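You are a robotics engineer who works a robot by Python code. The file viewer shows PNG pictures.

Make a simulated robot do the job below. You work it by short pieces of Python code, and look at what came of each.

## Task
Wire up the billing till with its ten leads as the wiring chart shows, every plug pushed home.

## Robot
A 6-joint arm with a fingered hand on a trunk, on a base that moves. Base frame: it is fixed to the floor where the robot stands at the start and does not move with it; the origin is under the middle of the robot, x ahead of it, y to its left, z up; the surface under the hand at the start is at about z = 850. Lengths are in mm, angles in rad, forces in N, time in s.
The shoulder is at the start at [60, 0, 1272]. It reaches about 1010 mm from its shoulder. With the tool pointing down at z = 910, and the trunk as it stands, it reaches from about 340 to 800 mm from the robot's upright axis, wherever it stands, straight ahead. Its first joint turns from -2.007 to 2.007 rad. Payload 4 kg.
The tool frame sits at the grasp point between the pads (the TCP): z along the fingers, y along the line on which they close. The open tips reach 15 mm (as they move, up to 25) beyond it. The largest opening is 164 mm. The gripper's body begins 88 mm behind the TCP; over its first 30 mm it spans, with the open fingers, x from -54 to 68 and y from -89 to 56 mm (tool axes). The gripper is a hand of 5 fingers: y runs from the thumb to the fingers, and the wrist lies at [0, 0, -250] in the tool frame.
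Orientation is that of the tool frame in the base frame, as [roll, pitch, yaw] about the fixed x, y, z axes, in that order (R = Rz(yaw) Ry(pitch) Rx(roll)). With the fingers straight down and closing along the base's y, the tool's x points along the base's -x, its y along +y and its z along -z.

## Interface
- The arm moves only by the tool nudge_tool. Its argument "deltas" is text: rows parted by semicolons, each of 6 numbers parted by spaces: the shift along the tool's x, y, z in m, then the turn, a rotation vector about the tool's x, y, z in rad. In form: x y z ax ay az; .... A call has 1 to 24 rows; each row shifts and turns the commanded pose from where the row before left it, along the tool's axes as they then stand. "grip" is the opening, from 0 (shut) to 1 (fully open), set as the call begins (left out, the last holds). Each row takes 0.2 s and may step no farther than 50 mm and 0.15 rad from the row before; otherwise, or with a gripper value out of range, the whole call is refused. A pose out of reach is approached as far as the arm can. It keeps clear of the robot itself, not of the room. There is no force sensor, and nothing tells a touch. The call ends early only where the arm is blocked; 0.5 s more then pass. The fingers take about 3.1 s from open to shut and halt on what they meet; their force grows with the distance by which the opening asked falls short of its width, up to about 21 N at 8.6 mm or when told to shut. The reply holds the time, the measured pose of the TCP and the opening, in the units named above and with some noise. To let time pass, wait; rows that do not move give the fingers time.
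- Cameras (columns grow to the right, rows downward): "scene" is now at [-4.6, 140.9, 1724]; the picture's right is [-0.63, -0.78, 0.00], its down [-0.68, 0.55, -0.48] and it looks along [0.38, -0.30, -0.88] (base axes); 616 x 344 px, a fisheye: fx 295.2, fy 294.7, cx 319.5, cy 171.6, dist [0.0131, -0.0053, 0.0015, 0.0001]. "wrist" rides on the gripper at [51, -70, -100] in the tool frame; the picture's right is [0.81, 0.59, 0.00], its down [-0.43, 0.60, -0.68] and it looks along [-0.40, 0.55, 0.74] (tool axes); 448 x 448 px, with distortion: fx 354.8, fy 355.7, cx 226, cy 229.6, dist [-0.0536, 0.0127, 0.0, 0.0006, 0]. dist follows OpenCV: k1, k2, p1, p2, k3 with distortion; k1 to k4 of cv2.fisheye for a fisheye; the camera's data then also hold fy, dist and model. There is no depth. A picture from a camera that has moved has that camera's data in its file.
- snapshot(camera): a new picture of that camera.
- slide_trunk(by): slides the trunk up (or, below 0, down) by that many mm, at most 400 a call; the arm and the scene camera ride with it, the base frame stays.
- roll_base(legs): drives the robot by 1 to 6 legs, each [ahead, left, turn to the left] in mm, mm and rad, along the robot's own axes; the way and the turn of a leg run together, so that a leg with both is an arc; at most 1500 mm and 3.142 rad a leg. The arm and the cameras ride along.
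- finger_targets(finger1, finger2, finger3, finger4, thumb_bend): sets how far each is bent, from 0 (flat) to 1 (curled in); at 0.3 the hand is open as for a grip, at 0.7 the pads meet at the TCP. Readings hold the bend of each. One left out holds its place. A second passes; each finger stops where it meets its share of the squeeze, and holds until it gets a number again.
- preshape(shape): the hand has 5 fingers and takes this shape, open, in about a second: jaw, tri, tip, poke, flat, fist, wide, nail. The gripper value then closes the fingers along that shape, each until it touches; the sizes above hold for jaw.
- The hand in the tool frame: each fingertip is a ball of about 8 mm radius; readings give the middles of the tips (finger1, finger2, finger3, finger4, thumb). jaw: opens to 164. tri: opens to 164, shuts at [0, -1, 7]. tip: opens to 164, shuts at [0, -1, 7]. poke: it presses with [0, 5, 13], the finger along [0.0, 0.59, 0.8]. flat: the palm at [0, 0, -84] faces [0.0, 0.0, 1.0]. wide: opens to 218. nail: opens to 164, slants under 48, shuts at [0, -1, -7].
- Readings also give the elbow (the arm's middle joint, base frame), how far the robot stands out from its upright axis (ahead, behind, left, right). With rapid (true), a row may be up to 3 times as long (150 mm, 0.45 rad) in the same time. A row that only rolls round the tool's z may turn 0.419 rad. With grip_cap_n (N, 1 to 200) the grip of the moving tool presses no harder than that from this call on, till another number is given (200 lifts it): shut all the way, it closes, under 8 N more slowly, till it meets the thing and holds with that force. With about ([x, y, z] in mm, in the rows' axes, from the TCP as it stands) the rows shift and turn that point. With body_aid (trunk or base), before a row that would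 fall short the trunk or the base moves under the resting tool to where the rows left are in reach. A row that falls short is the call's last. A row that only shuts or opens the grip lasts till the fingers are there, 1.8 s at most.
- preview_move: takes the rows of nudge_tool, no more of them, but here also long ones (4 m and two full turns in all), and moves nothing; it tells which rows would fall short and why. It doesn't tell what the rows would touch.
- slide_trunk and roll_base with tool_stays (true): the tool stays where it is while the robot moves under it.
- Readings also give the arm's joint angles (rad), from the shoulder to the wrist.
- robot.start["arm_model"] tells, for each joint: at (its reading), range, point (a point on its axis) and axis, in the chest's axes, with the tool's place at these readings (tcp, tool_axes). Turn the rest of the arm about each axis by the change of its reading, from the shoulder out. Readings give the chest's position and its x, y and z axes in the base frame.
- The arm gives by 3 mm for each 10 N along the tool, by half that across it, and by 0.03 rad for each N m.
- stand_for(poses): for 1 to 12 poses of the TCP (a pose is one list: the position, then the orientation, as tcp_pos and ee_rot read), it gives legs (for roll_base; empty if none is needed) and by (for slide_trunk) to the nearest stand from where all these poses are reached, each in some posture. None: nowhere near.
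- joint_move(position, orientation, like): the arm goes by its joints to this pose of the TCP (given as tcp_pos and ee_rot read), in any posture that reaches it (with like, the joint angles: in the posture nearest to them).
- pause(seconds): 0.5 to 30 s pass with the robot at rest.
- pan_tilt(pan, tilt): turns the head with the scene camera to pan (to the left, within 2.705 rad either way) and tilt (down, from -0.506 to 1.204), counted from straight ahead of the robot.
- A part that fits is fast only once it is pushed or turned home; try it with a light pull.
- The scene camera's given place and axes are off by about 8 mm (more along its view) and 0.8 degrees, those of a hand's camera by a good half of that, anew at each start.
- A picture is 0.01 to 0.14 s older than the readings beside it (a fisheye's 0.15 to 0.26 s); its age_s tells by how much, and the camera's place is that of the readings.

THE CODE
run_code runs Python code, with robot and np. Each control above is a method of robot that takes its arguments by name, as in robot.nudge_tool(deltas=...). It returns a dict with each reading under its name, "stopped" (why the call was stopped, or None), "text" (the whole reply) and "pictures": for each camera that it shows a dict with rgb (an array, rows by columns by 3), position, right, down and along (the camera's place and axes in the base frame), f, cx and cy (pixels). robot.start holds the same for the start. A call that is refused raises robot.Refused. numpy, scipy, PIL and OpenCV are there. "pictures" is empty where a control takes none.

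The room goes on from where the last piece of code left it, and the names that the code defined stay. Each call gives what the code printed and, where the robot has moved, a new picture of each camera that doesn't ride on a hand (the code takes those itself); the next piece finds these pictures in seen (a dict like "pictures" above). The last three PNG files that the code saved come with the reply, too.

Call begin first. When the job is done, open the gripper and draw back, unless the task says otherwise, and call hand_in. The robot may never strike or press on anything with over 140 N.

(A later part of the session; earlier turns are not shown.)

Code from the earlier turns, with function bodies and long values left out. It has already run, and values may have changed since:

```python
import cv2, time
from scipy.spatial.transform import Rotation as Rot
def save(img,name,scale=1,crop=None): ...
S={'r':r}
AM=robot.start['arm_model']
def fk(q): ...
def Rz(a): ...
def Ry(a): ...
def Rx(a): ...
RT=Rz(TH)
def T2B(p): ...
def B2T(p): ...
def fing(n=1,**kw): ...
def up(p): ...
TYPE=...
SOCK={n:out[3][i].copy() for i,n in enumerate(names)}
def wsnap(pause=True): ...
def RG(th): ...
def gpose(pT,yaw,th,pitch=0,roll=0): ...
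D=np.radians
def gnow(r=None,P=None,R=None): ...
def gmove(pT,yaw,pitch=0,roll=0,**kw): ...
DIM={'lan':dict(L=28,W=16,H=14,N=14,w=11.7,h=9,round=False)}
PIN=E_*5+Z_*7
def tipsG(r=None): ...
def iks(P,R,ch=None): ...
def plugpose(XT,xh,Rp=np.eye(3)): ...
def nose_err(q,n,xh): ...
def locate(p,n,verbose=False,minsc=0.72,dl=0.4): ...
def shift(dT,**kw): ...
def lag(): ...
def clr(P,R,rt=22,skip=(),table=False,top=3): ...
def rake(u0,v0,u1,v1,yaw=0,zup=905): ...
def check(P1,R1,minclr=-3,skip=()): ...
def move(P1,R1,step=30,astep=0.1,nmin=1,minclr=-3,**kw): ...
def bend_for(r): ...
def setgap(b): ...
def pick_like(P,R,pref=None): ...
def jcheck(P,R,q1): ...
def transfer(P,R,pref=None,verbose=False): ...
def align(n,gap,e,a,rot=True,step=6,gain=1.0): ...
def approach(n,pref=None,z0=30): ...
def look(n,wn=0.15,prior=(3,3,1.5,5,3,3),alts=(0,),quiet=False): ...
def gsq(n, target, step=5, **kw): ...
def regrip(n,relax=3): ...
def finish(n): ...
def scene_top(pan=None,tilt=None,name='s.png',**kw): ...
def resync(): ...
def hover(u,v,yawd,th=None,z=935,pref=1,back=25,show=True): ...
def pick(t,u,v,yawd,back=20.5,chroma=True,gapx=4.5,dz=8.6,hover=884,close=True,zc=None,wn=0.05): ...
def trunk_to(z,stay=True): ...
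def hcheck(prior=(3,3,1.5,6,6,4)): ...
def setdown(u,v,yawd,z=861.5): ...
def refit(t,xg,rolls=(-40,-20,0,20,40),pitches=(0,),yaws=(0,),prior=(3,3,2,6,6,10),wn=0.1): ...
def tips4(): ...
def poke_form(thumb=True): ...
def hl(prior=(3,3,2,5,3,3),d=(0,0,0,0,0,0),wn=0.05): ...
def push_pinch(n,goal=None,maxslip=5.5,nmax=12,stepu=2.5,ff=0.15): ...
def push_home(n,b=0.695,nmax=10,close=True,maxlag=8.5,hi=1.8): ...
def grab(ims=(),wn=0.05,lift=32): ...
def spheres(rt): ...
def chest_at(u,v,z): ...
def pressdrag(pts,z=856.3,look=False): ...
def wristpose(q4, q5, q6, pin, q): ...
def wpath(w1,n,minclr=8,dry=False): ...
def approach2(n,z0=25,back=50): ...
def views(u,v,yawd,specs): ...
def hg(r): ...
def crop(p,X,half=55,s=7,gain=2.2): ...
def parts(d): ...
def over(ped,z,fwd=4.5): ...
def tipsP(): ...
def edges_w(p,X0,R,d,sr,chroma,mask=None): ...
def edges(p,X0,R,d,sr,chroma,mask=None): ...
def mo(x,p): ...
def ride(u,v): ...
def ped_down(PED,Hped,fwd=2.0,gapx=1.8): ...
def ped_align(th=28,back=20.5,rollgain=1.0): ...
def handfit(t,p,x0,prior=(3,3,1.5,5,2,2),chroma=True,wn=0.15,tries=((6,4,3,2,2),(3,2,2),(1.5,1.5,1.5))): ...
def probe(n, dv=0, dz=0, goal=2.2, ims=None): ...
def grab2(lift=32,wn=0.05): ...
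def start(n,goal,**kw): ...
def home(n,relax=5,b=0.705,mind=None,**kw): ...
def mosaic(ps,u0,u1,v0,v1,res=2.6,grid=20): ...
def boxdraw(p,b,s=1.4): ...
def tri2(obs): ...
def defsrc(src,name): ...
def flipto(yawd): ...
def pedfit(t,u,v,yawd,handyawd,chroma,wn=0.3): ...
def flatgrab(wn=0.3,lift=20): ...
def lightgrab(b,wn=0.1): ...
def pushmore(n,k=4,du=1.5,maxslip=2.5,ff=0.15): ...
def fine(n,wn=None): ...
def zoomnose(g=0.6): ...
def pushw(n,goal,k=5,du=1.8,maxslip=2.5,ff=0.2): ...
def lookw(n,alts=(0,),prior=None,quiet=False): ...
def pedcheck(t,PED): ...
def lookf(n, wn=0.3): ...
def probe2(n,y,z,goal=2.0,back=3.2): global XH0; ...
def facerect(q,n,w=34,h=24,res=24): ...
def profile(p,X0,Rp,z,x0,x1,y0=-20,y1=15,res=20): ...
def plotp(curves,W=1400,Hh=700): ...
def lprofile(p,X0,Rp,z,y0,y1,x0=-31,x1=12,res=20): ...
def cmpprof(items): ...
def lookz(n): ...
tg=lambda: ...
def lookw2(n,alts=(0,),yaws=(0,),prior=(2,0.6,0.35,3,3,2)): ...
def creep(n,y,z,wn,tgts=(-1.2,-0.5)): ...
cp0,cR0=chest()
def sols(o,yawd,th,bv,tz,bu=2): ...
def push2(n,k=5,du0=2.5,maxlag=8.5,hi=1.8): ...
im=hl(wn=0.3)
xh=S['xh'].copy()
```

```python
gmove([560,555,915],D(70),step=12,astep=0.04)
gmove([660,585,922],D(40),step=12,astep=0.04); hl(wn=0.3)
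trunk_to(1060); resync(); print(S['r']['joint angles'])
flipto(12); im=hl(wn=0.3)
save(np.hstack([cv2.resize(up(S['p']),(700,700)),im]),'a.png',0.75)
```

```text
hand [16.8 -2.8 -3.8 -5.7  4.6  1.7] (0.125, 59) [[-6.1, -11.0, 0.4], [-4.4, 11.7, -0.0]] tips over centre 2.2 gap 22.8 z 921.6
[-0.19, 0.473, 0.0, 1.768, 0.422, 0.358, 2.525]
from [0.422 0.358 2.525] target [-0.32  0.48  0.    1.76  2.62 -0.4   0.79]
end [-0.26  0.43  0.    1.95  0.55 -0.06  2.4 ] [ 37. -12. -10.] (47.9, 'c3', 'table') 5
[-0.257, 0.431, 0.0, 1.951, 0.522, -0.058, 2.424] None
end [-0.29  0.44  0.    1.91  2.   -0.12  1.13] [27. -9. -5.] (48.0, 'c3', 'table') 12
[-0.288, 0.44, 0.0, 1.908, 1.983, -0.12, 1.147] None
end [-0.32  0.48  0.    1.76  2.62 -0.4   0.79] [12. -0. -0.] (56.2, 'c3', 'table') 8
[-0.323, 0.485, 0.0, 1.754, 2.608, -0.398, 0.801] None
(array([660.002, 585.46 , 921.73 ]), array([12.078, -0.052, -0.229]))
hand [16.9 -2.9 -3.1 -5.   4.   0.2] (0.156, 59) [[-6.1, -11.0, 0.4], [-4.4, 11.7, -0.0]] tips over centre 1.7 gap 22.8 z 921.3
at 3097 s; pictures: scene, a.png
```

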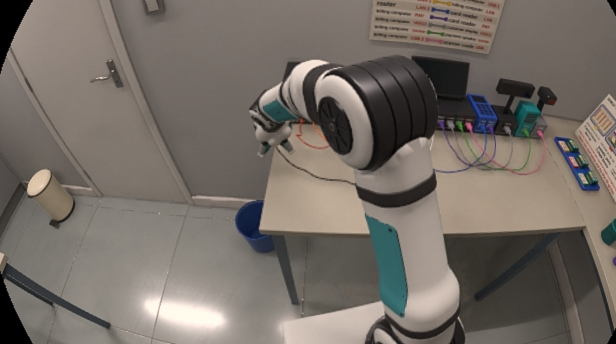

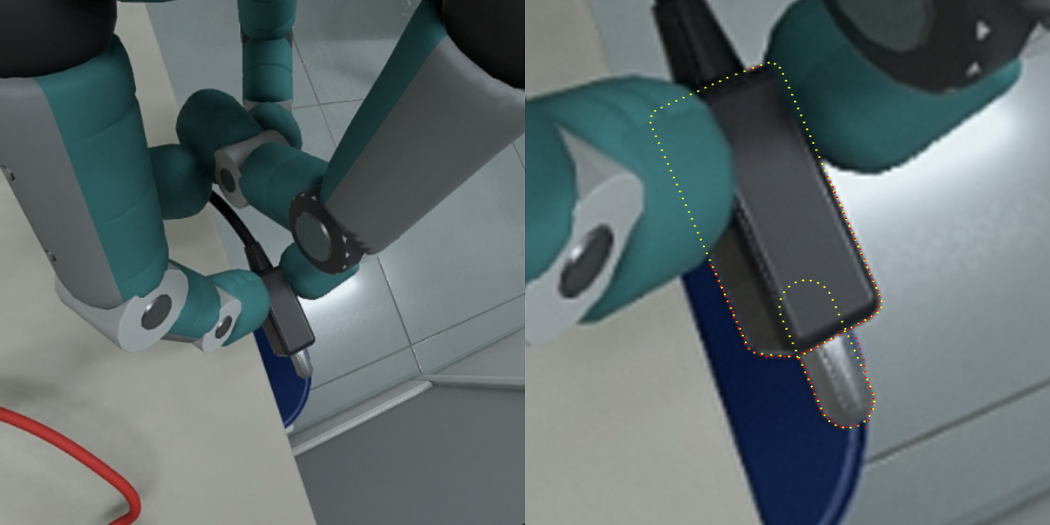

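```python
xh=S['xh'].copy(); xh[5]=0
move(*plugpose(SOCK['P12']+[-10.2-55,4,28],xh),step=12,astep=0.05); im=hl(wn=0.3); pA_=S['p']
save(np.hstack([cv2.resize(up(S['p']),(800,800),interpolation=cv2.INTER_CUBIC),cv2.resize(im,(800,800))]),'a.png')
```

```text
hand [17.  -2.6 -3.8 -5.3  4.2  1.3] (0.126, 60) [[-6.1, -11.0, 0.4], [-4.4, 11.7, -0.0]] tips over centre 2.4 gap 22.8 z 923.8
at 3099 s; pictures: scene, a.png
```

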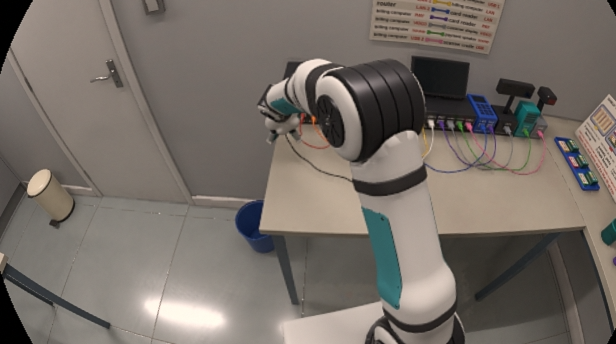

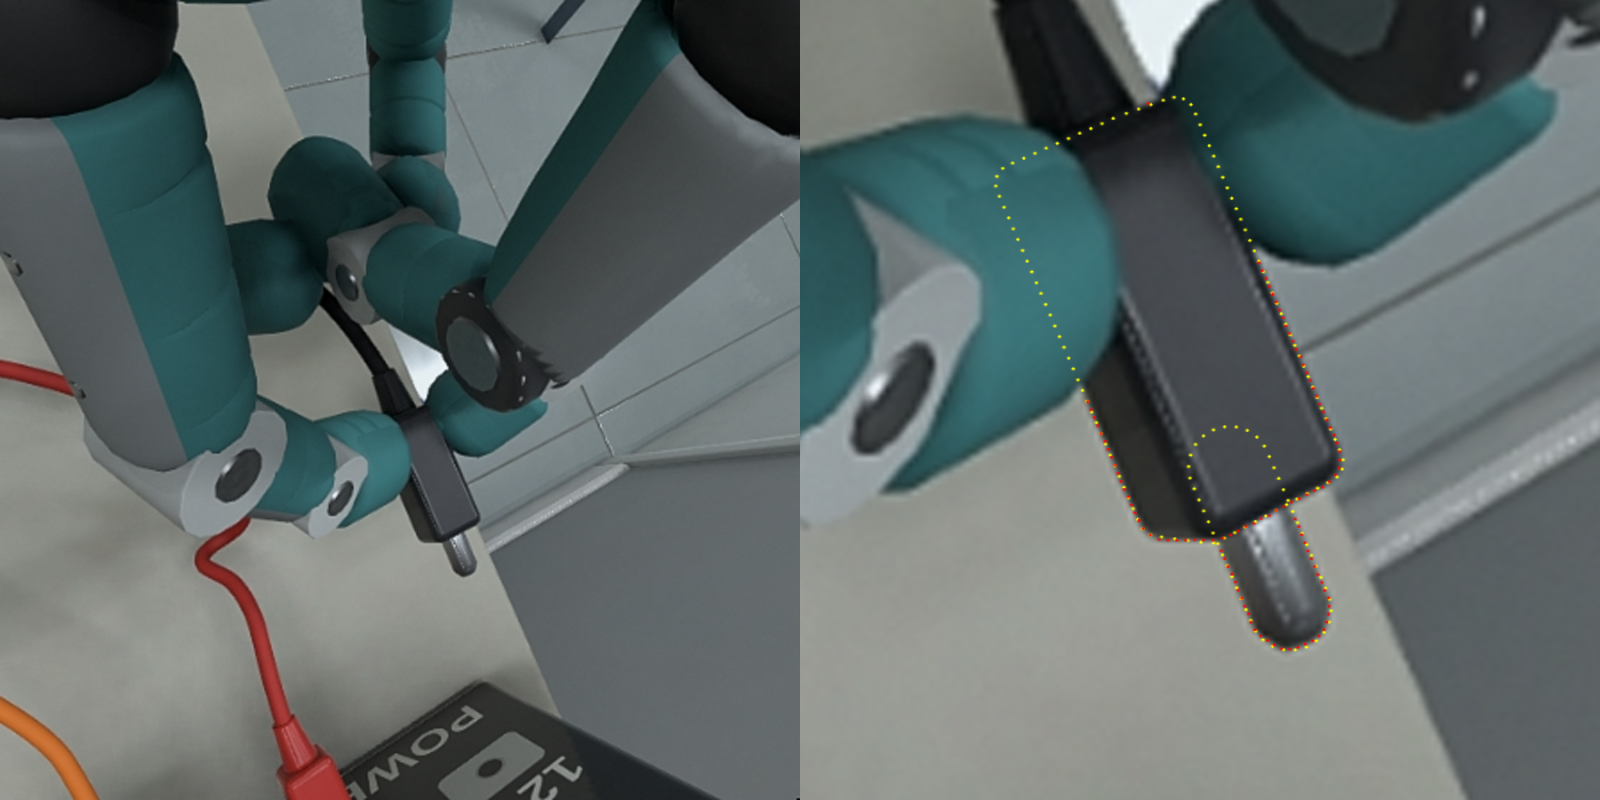

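```python
approach2('P12')
save(np.hstack([cv2.resize(up(S['p']),(700,700),interpolation=cv2.INTER_CUBIC),S['im']]),'b.png'); print(clr(*S['cmd'],14))
```

```text
hand [17.  -2.7 -3.5 -5.3  3.9  1.7] (105, 0.117, 61)
hand [16.9 -2.8 -3.4 -5.5  3.8  2.1] (0.112, 61) loc ([2.3, 1.1, -0.5], 6, 0.12) NOSE [-17.4   2.8  -0.8] [-0.1 -0.2  1.9] lag [-2.7 -2.9  1. ] tips [-5.3  0.3  0.2]
hand [16.9 -2.9 -3.2 -5.8  3.5  2.3] (0.112, 61) loc ([2.3, 1.6, -0.9], 8, 0.19) NOSE [-9.8 -0.9 -0.3] [-0.4 -0.2  2.9] lag [-2.9 -2.2  1.5] tips [-5.3  0.3  0.2]
hand [16.9 -2.9 -3.1 -5.7  3.3  2.5] (0.116, 60) loc ([2.7, 2.0, -1.2], 8, 0.18) NOSE [-2.  -0.2  0.1] [-0.3 -0.3  3. ] lag [-3.4 -2.   1.5] tips [-5.3  0.3  0.2]
[-0.216, 0.707, 0.0, 1.48, 2.545, -0.396, 0.86]
[(5.1, 'f1', 'P24'), (7.9, 'f1', 'P24c'), (24.1, 'f1', 'P')]
at 3104 s; pictures: scene, b.png
```

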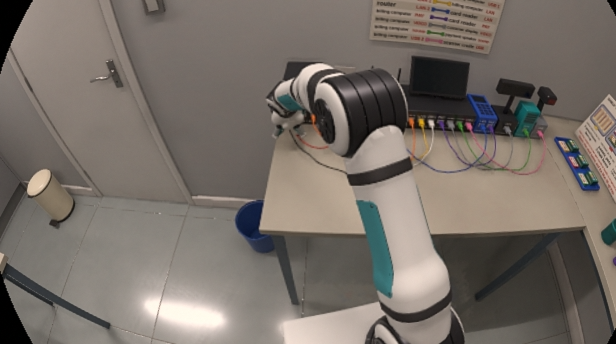

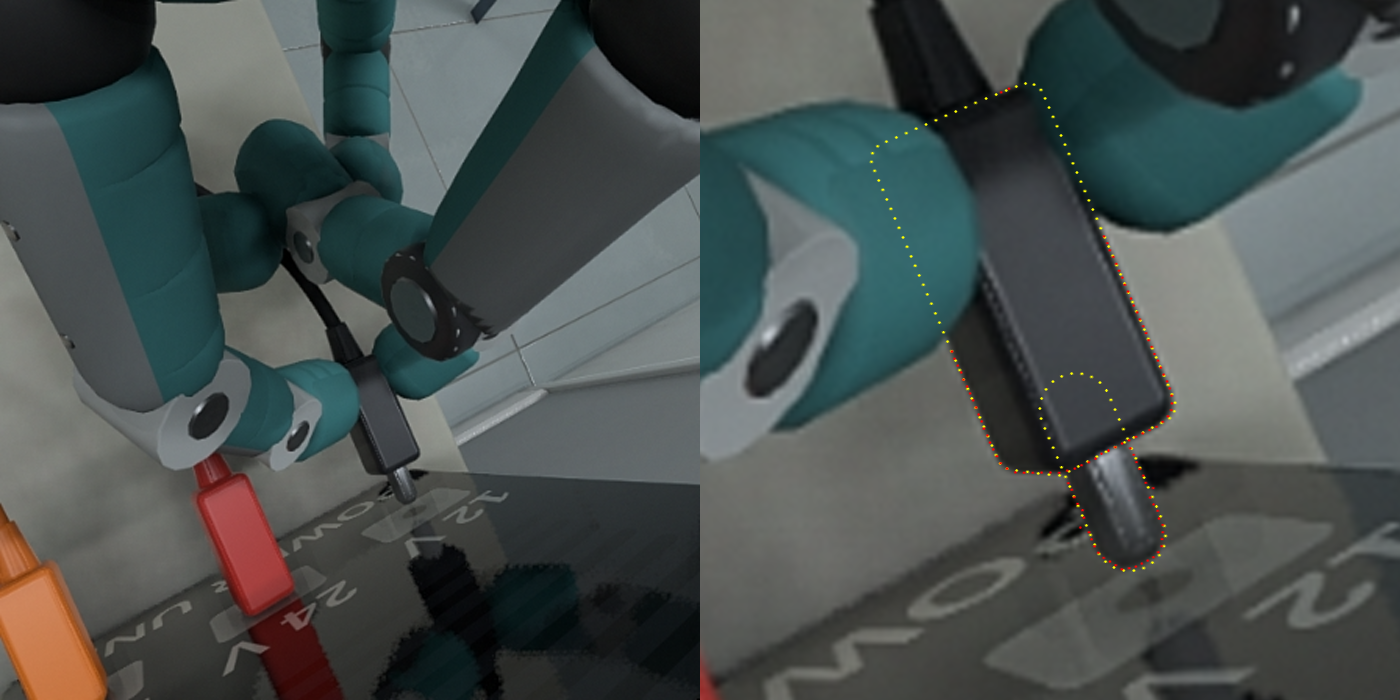

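```python
push_pinch('P12',goal=5.4,maxslip=2.5,stepu=2.2,nmax=8)
```

```text
hand [16.9 -2.9 -3.  -5.8  3.   2.6] (0.11, 61) loc ([2.7, 1.6, -1.3], 6, 0.19) NOSE [-0.4 -0.  -0.4] [-0.4 -0.7  3.1] lag [-2.8 -2.1  2.1] tips [-5.3  0.3  0.2]
hand [16.6 -2.7 -2.4 -5.1  1.8  2.2] (0.144, 55) loc ([2.7, 1.6, -2.0], 6, 0.19) NOSE [ 1.2 -0.3  0.8] [ 0.3 -1.9  2.6] lag [-2.5 -1.5  1.7] tips [-5.3  0.3  0.2]
hand [15.6 -3.3 -2.3 -6.9  1.4  3.1] (0.14, 56) loc ([2.8, 0.7, -0.7], 6, 0.2) NOSE [ 2.  -1.   2.3] [-1.5 -2.3  3.7] lag [-2.  -1.8  1.2] tips [-5.9  0.2  0. ]
hand [14.8 -3.  -2.5 -6.4  1.3  3.5] (0.132, 56) loc ([2.5, 2.2, -1.3], 6, 0.2) NOSE [ 2.9 -1.4  3.1] [-1.  -2.4  4. ] lag [-1.6 -1.6  1.3] tips [-6.8  0.9  0.3]
hand [14.4 -3.  -2.5 -6.3  1.3  3.8] (0.161, 48) loc ([2.3, 1.2, -0.9], 5, 0.2) NOSE [ 4.7 -1.7  4. ] [-0.9 -2.3  4.3] lag [-1.5 -1.6  1.4] tips [-7.4  0.8 -0.7]
hand [13.1 -2.8 -2.6 -6.5 -0.1  4.1] (0.179, 49) loc ([2.2, 1.4, -0.9], 5, 0.22) NOSE [ 4.5 -2.3  5.3] [-1.1 -3.7  4.6] lag [-0.5 -1.1  1.3] tips [-7.4  0.8 -0.7]
hand [12.1 -3.2 -2.4 -7.3  0.4  5.2] (0.174, 47) loc ([2.4, 2.0, -1.5], 5, 0.18) NOSE [ 5.1 -3.1  6.9] [-1.8 -3.1  5.6] lag [-0.5 -1.4  0.9] tips [-8.5  0.5 -1. ]
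hand [10.8 -3.1 -2.7 -7.8  0.3  5.4] (0.205, 44) loc ([2.0, 1.3, -1.2], 5, 0.21) NOSE [ 5.2 -3.2  7.1] [-2.3 -3.2  6. ] lag [ 0.3 -1.9  1.5] tips [-10.1   0.5  -0.7]
slip 1.3
at 3113 s; pictures: scene, b.png
```

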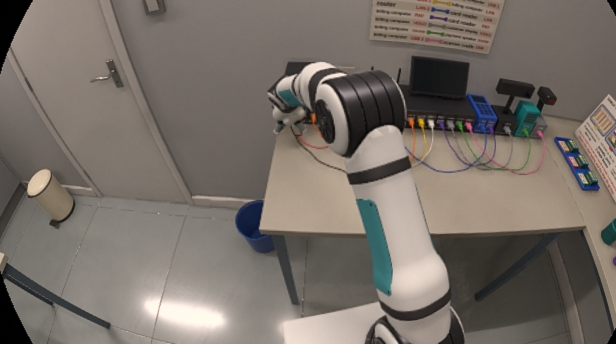

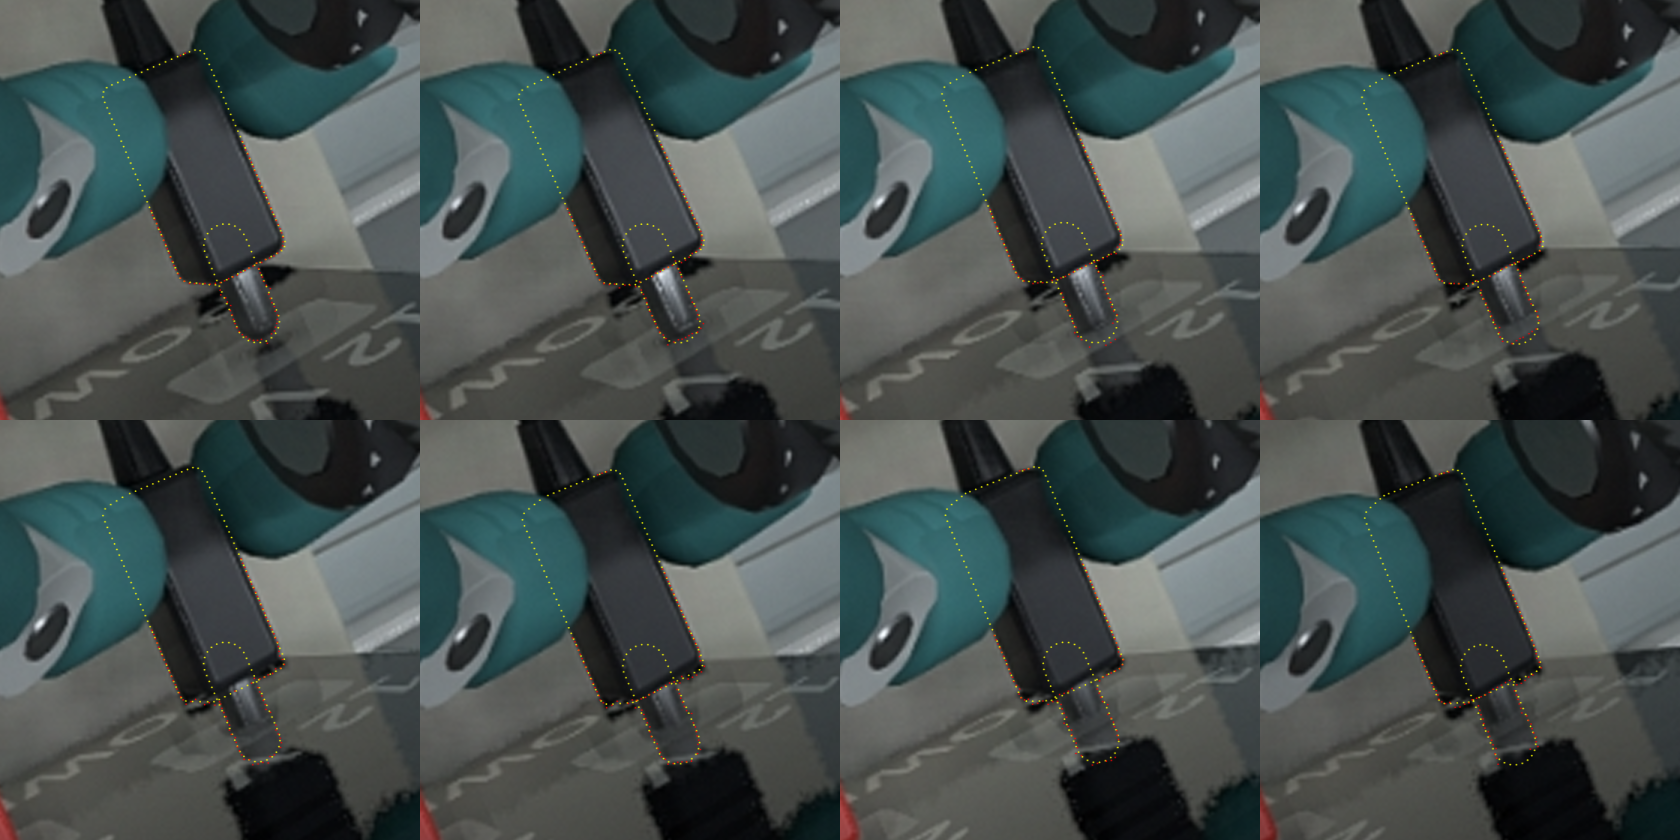

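```python
def lookc(n,depths,pitches=(0,),yaws=(0,),wn=0.001,p=None,rolls=(0,)):
    # fit with the nose constrained to pass through the socket mouth
    t=TYPE[n]; N=DIM[t]['N']; p=p or wsnap(); q,inf=locate(p,n); G=q['R']@RG(S['th']).T; out=[]
    for dp in depths:
      for pt in pitches:
        for yw in yaws:
          for rl in rolls:
            Rp=RT@Rz(D(yw))@Ry(D(pt))@Rx(D(rl)); X0=T2B(SOCK[n]+[dp/2,0,0])-Rp[:,0]*(N-dp/2)
            x0=np.r_[G.T@(X0-q['P']-q['R']@PIN),np.degrees(Rot.from_matrix(G.T@Rp).as_euler('ZYX'))]
            o=handfit(t,p,x0,(2,0.8,0.5,3,3,3),S.get('chroma',True),wn,tries=((4,3,2,2),))
            e,a=nose_err(q,n,o[0]); out.append((o[2][2],o,e,a,(dp,pt,yw)))
    out.sort(key=lambda z:-z[0])
    for z in out[:4]: print(z[4],z[1][2],z[2].round(1),z[3].round(1))
    _,o,e,a,_=out[0]; S['xh'],S['im'],S['st']=o; S['p'],S['q'],S['inf'],S['e'],S['a'],S['depth']=p,q,inf,e,a,e[0]
    print('hand',S['xh'].round(1),'lag',lag()[0],'tips',tipsG().mean(0).round(1),tipsP()); return e,a
e,a=lookc('P12',(4,5.5),(0,4,8,12),(-3,0,3))
print('pin',B2T(S['q']['P']+S['q']['R']@PIN)-SOCK['P12'])
save(np.hstack([cv2.resize(up(S['p']),(800,800),interpolation=cv2.INTER_CUBIC),cv2.resize(S['im'],(800,800))]),'a.png'); save(zoomnose(),'b.png')
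```

```text
(4, 8, 3) (82, 0.14, 45) [ 4.7  0.  -0.3] [3.1 8.2 1.1]
(4, 8, 0) (83, 0.145, 44) [ 4.7 -0.  -0.2] [2.7 7.9 1.1]
(4, 0, -3) (89, 0.161, 43) [ 4.7 -0.  -0.1] [-0.4 -0.  -1.8]
(4, 0, 0) (88, 0.157, 43) [ 4.7  0.1 -0.1] [ 0.1  0.5 -1.8]
hand [10.3 -0.8 -8.  -2.5 11.8  0.9] lag [ 0.3 -1.9  1.5] tips [-10.1   0.5  -0.7] [[-22.2, -10.8, 3.3], [-20.8, 11.9, 2.6]]
pin [-16.188  -0.732   8.557]
at 3114 s; pictures: scene, a.png, b.png
```

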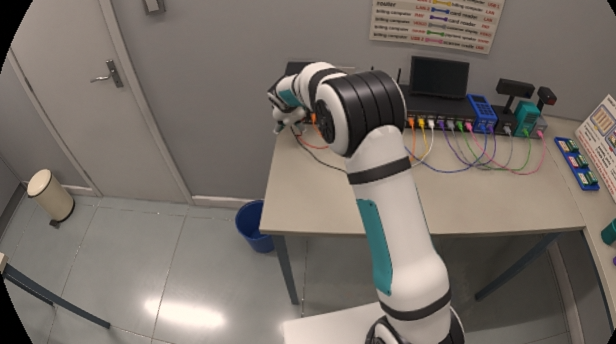

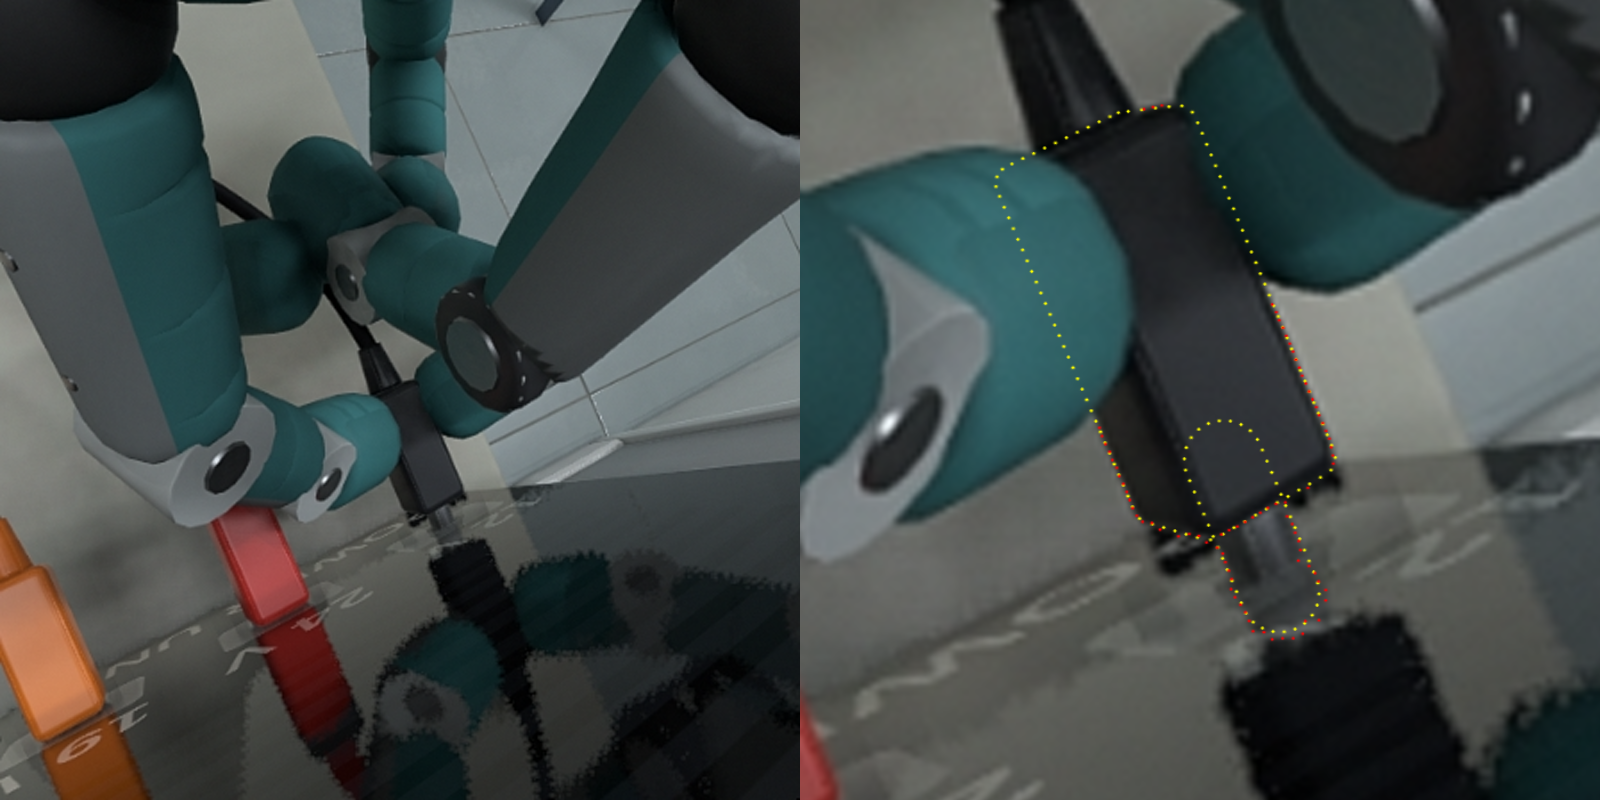

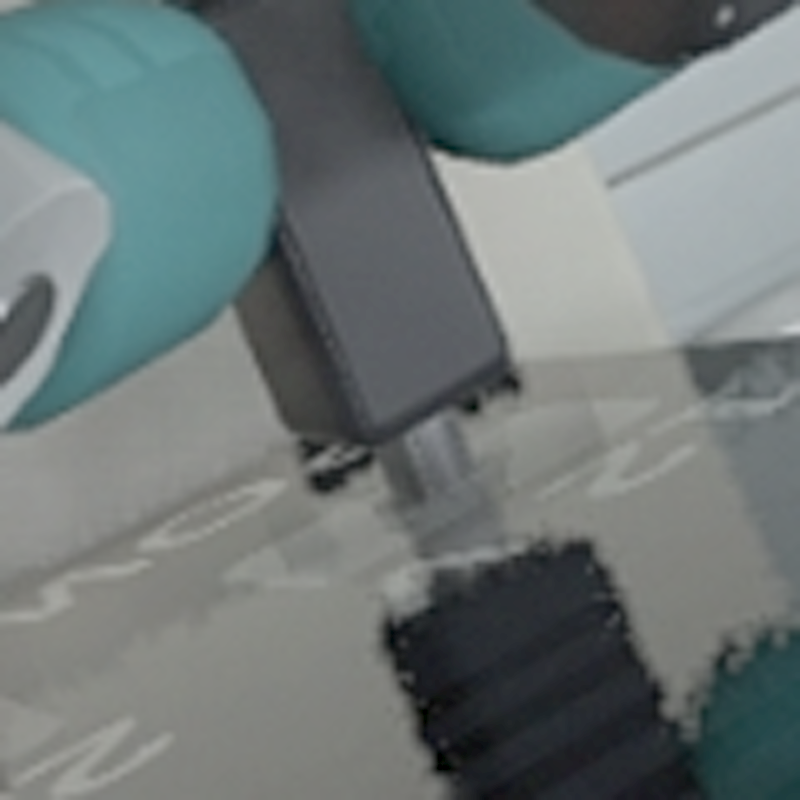

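```python
shift([-1,1.4,-4.6],step=1.5,minclr=-6)
e,a=lookc('P12',(4.5,5.5),(-3,0,4),(-2,0,2))
print('pin',B2T(S['q']['P']+S['q']['R']@PIN)-SOCK['P12'])
save(np.hstack([cv2.resize(up(S['p']),(800,800),interpolation=cv2.INTER_CUBIC),cv2.resize(S['im'],(800,800))]),'a.png')
```

```text
(5.5, -3, 0) (97, 0.169, 49) [6.  0.  0.1] [-0.8 -2.1 -0.7]
(5.5, -3, 2) (95, 0.158, 49) [5.9 0.1 0.1] [-0.4 -1.7 -0.6]
(5.5, 0, 0) (94, 0.16, 49) [ 5.8 -0.   0.2] [-0.2 -0.9 -0.2]
(4.5, 0, 0) (93, 0.162, 48) [ 5.8 -0.   0.3] [-0.2 -0.8 -0.1]
hand [11.4 -1.7 -5.9 -6.2  1.6 -1.2] lag [-0.8 -1.9  0.6] tips [-10.1   0.5  -0.7] [[-21.7, -11.6, 4.7], [-21.8, 11.2, 4.6]]
pin [-16.119   0.724   4.915]
at 3115 s; pictures: scene, a.png
```

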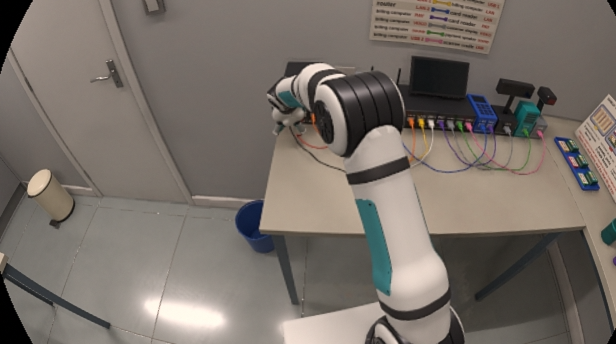

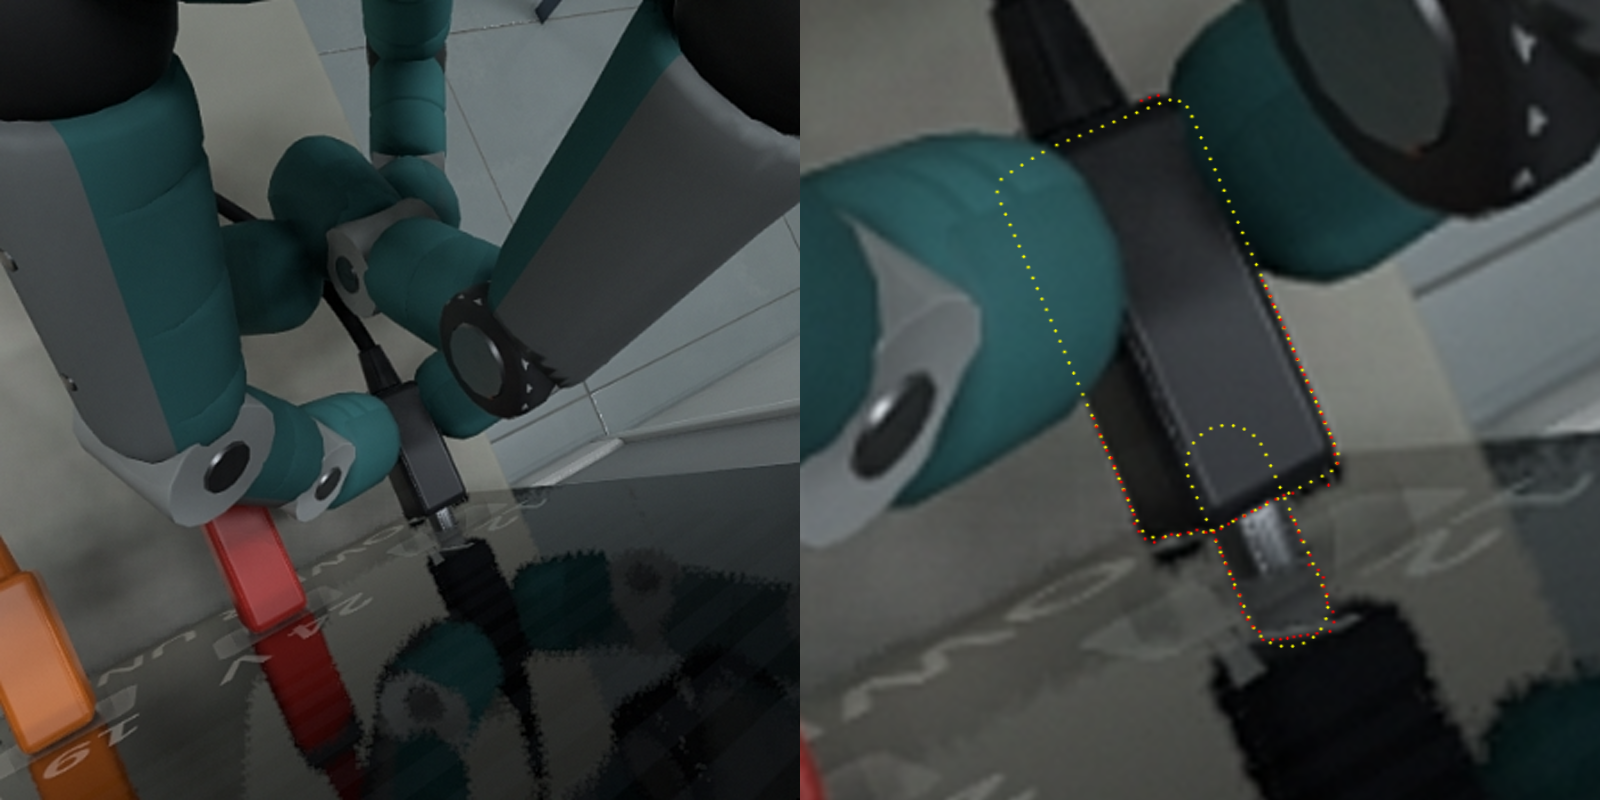

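```python
S['a'][2]=0
ims=regrip('P12',6); save(np.hstack(ims),'a.png',0.8); print('pin',B2T(S['q']['P']+S['q']['R']@PIN)-SOCK['P12'],clr(*S['cmd'],14))
save(cv2.resize(up(S['p']),(800,800),interpolation=cv2.INTER_CUBIC),'b.png')
```

```text
hand [22.4 -2.7 -4.9 -4.8  3.5 -0.1] (0.127, 84) loc ([1.8, 1.7, -1.2], 7, 0.19) NOSE [ 5.7 -0.   0.1] [ 0.6 -0.2  0.3] lag [-3.6 -1.6  2. ] tips [0.  0.7 0.2] 30.9
hand [37.8 -0.1  0.7  0.4 -0.4  0.9] (0.142, 112) loc ([2.7, 1.3, -1.1], 5, 0.21) NOSE [ 5.6 -0.1  0.4] [ 0.5 -0.4  0.9] lag [-2.7 -1.4  2.2] tips [0.  0.7 0.2] 30.9
pin [-42.322  -0.232  -0.452] [(7.1, 'f1', 'P24c'), (14.5, 'f1', 'P24'), (34.3, 'cam', 'P')]
at 3120 s; pictures: scene, a.png, b.png
```

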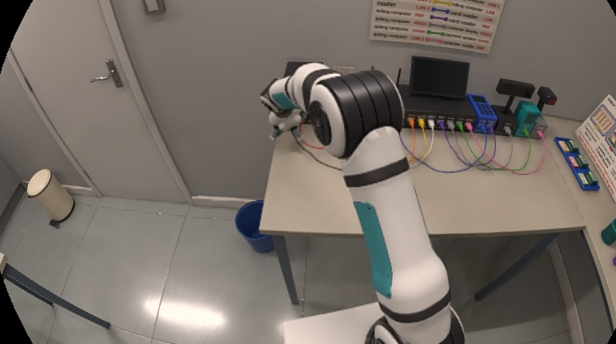

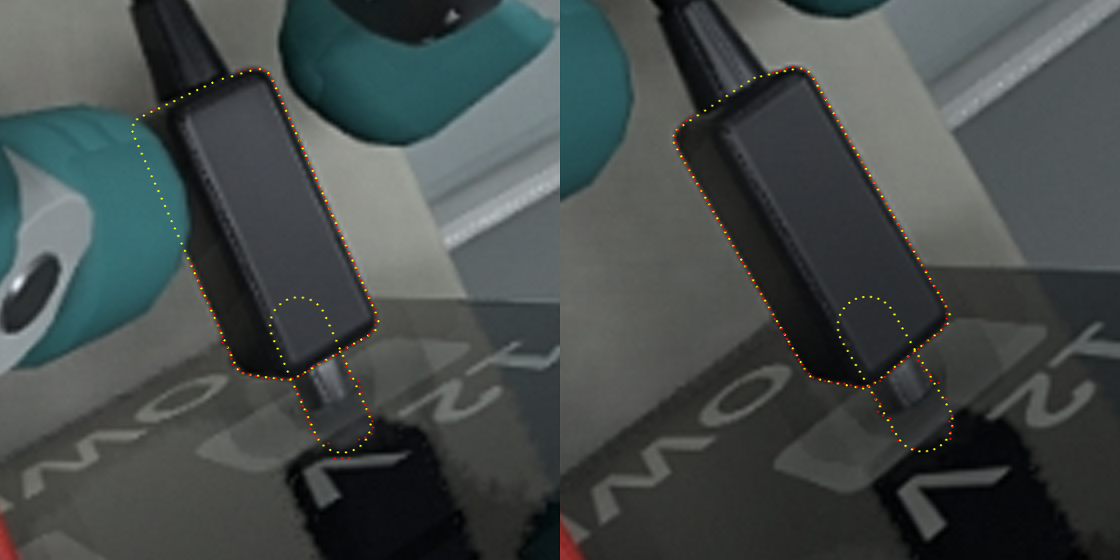

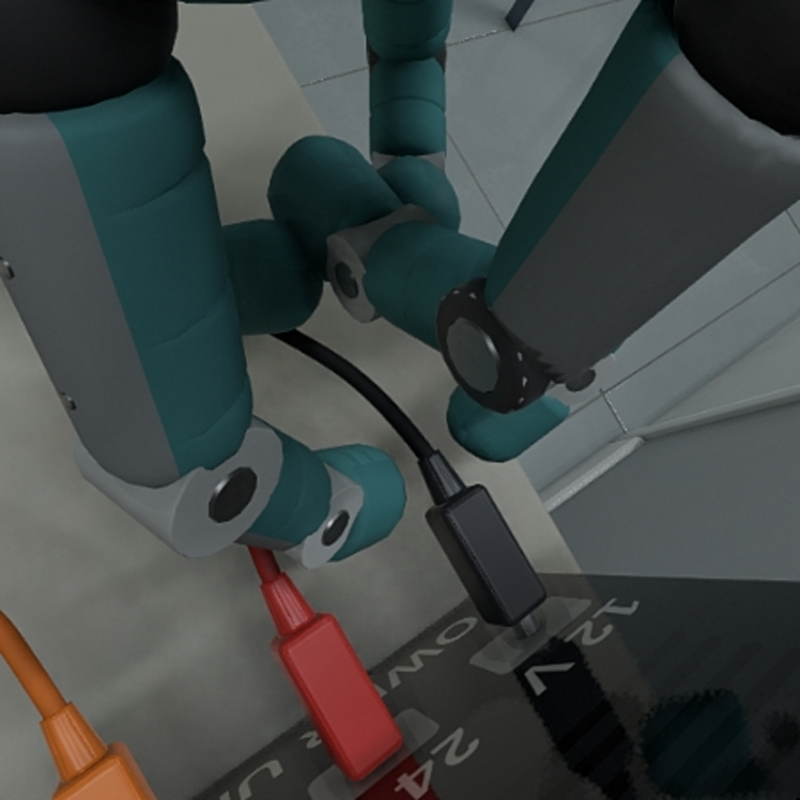

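```python
fing(2,finger1=0.705,finger4=0.705); S['lag0']=lag()[0]
e,a=lookw2('P12',(0,),(-2,0,2),prior=(2,1.5,1,3,3,2))
print(push2('P12',k=9))
```

```text
hand [37.9  0.   0.7  0.  -0.8  1.1] (0.148, 111) loc ([2.7, 1.3, -1.2], 5, 0.22) NOSE [ 5.5 -0.1  0.3] [ 0.1 -0.9  1.2] lag [-2.5 -1.4  2.3] tips [-1.9  0.4 -1.1] 16.5
hand [36.7 -0.1 -0.8 -0.7 -0.3  0.4] (0.143, 112) loc ([2.1, 0.4, -0.3], 4, 0.12) NOSE [ 5.5 -0.3  0.5] [-0.5 -0.2  0.3] lag [-1.2 -1.4  1. ] tips [-2.1  0.1 -1.5] 16.1
hand [35.5 -0.6 -0.3 -1.2 -1.1  0.9] (0.141, 112) loc ([1.2, 1.2, -0.9], 5, 0.19) NOSE [ 5.6 -0.1  0.3] [-1.  -1.   0.8] lag [ 0.  -2.3  2.2] tips [-3.8  0.3 -1.7] 16.6
hand [33.  -0.1 -1.5  3.5 -1.   0.5] (0.149, 87) loc ([2.4, 1.4, -1.2], 6, 0.21) NOSE [ 6.   0.2 -0.2] [ 3.6 -0.8  0.5] lag [-0.4 -1.6  2.1] tips [ 0.3 -1.8 -1.4] 17.3
hand [30.7 -1.1 -2.9  1.2 -1.5  0.7] (0.119, 91) loc ([2.1, 0.8, 0.0], 5, 0.2) NOSE [ 5.9  0.1 -0.1] [ 1.3 -1.4  0.6] lag [-0.1 -1.7  1.5] tips [-2.1 -0.2 -2.7] 18.9
hand [29.1 -0.6 -3.5 -4.  -0.1  0.7] (0.108, 90) loc ([1.3, 1.4, -1.1], 5, 0.16) NOSE [ 6.1  0.  -0.3] [-3.8  0.1  0.6] lag [ 0.6 -1.7  1.5] tips [-3.3  1.7 -1.7] 17.9
hand [27.4 -0.6 -3.2  3.  -2.9  1.5] (0.146, 83) loc ([2.5, 1.8, -0.6], 5, 0.21) NOSE [ 6.4  0.1 -0.1] [ 3.  -2.6  1.4] lag [ 1.1 -1.9  2.3] tips [-4.6 -1.7 -2.5] 18.2
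hand [28.5 -0.9 -4.8  2.2 -1.2  3.1] (0.136, 85) loc ([2.6, 1.8, -0.8], 6, 0.2) NOSE [10.1  0.5 -0.7] [ 2.3 -1.   3. ] lag [ 1.  -1.6  2.1] tips [-3.  -1.9 -2.2] 17.3
hand [28.  -1.5 -4.7  1.3 -0.7  3.5] (0.136, 83) loc ([2.7, 0.9, -1.5], 6, 0.18) NOSE [10.4  0.4 -0.8] [ 1.5 -0.4  3.2] lag [ 2.2 -1.6  2.4] tips [-3.6 -2.2 -2.7] 17.8
hand [27.4 -2.2 -4.9  0.4 -0.6  3.6] (0.133, 84) loc ([2.3, 1.1, -1.0], 6, 0.2) NOSE [10.5  0.4 -0.8] [ 0.5 -0.3  3.4] lag [ 3.5 -1.9  2.6] tips [-4.4 -2.  -3. ] 18.1
3
at 3134 s; pictures: scene, b.png
```

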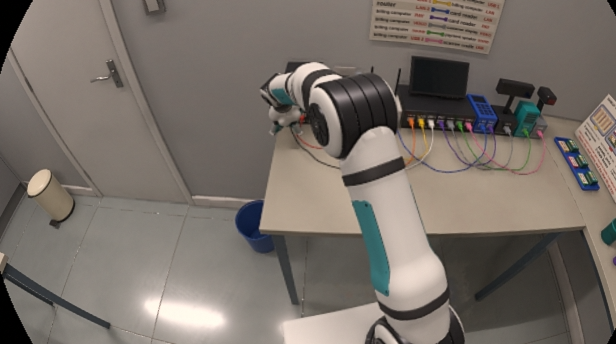

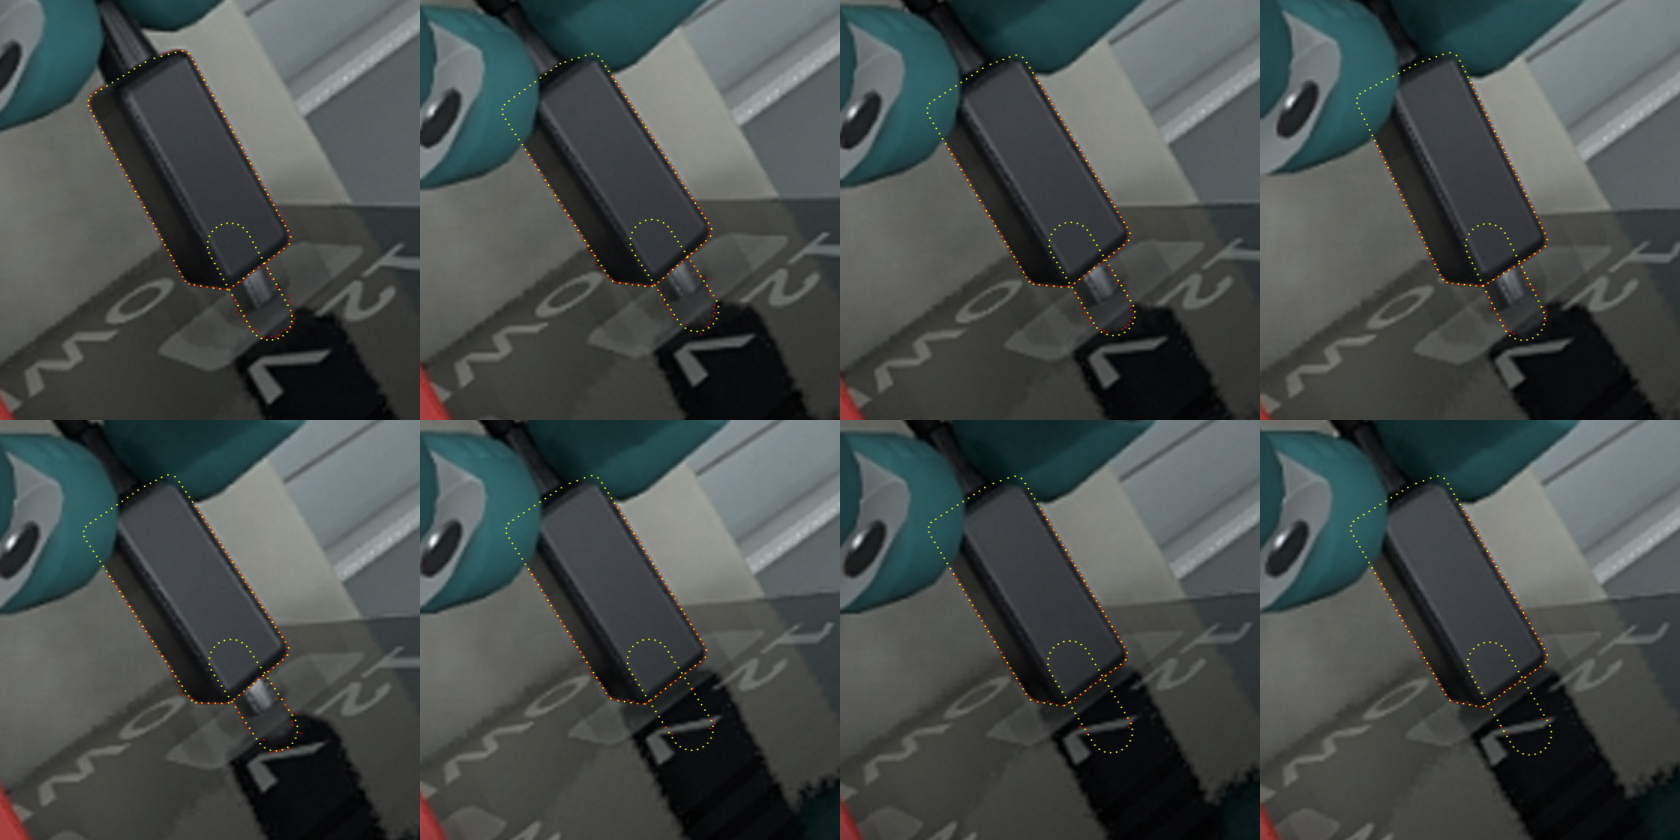

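```python
finish('P12'); shift([-50,0,10]); trunk_to(1170); resync()
S['th']=D(28)
transfer(*gpose(np.array([560,0,1000]),D(-90),S['th']),1)
scene_top(u0=350,u1=850,v0=-120,v1=620,res=1.8); print(gnow(),S['r']['joint angles'])
```

```text
hand [ 35.1  -1.  -10.7   0.2  -0.4   3.6] (0.14, 96) loc ([2.5, 0.5, -0.1], 5, 0.2) NOSE [10.4  0.1 -0.2] [ 0.3 -0.5  3.6] lag [-1.6 -0.5  1.4] tips [-0.2 -0.2  0.3] 33.3
FINAL depth 10.4 of 10.2
to [ 0.52  0.46  0.    1.85 -0.67  0.81 -1.38] (5.8, 'f1', 'P') 973 
Traceback (most recent call last):
  File "code421", line 3, in <module>
    transfer(*gpose(np.array([560,0,1000]),D(-90),S['th']),1)
    ~~~~~~~~^^^^^^^^^^^^^^^^^^^^^^^^^^^^^^^^^^^^^^^^^^^^^^^^^
  File "code67", line 15, in transfer
    assert cm[0]>8 and lo>880,ys
           ^^^^^^^^^^^^^^^^^^
AssertionError: [[ 684.  554.  995.    0.]
 [ 753.  505. 1034.   42.]
 [ 773.  462. 1044.   79.]
 [ 753.  399. 1023.  117.]
 [ 703.  297.  989. -168.]
 [ 635.  158.  973. -118.]
 [ 560.   -0. 1000.  -90.]]
at 3143 s; pictures: scene, c.png
```

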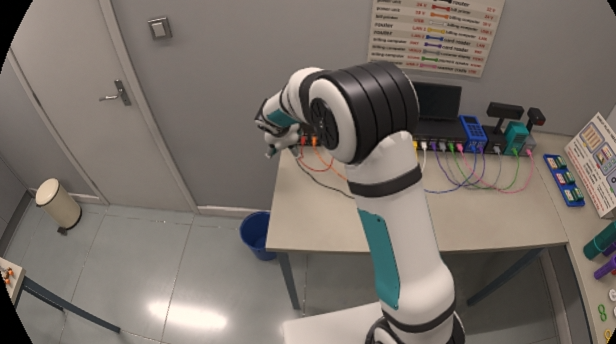

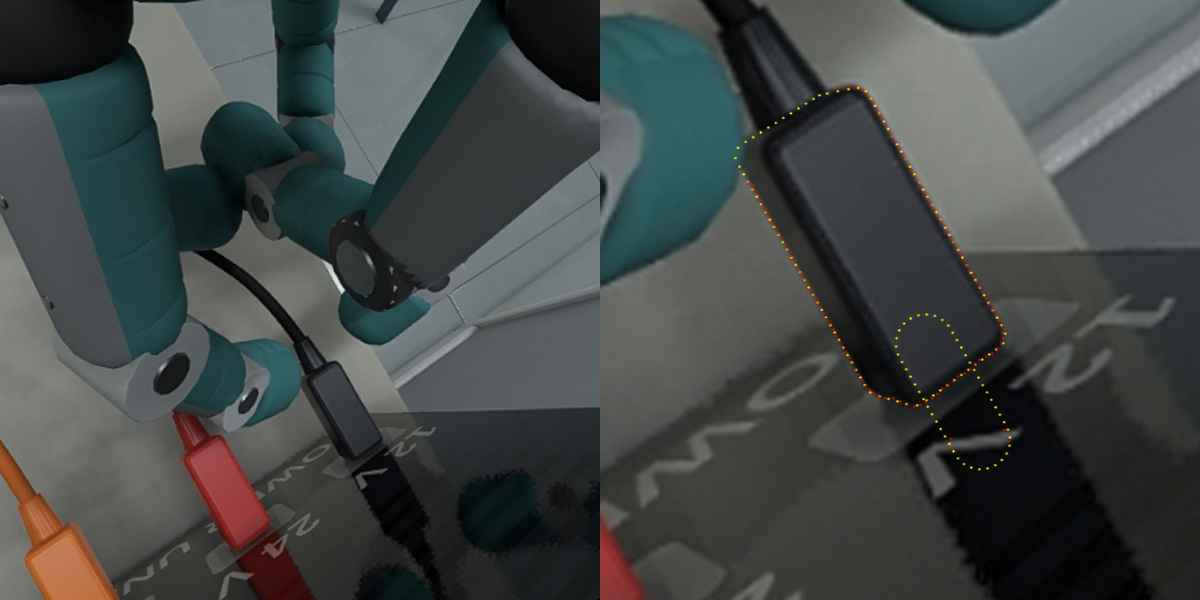

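```python
gmove([540,530,1020],0,step=30)
transfer(*gpose(np.array([520,300,1000]),D(-90),S['th']),1)
ride(2,50); gmove([540,-150,1000],D(-90),step=40)
scene_top(u0=350,u1=850,v0=-120,v1=620,res=1.8); print(gnow(),S['r']['joint angles'])
```

```text
to [-0.09  0.39  0.    1.96 -0.54  1.03 -0.89] (140.7, 'c2', 'table') 972 
base (array([-1.285, 48.283]), -0.005) [-0.093, 0.386, 0.0, 1.958, -0.539, 1.042, -0.895]
(array([ 539.773, -150.812,  999.481]), array([-90.034,  -0.109,  -0.115])) [0.429, 0.4, 0.0, 1.943, -0.679, 0.829, -1.276]
at 3157 s; pictures: scene, s.png
```

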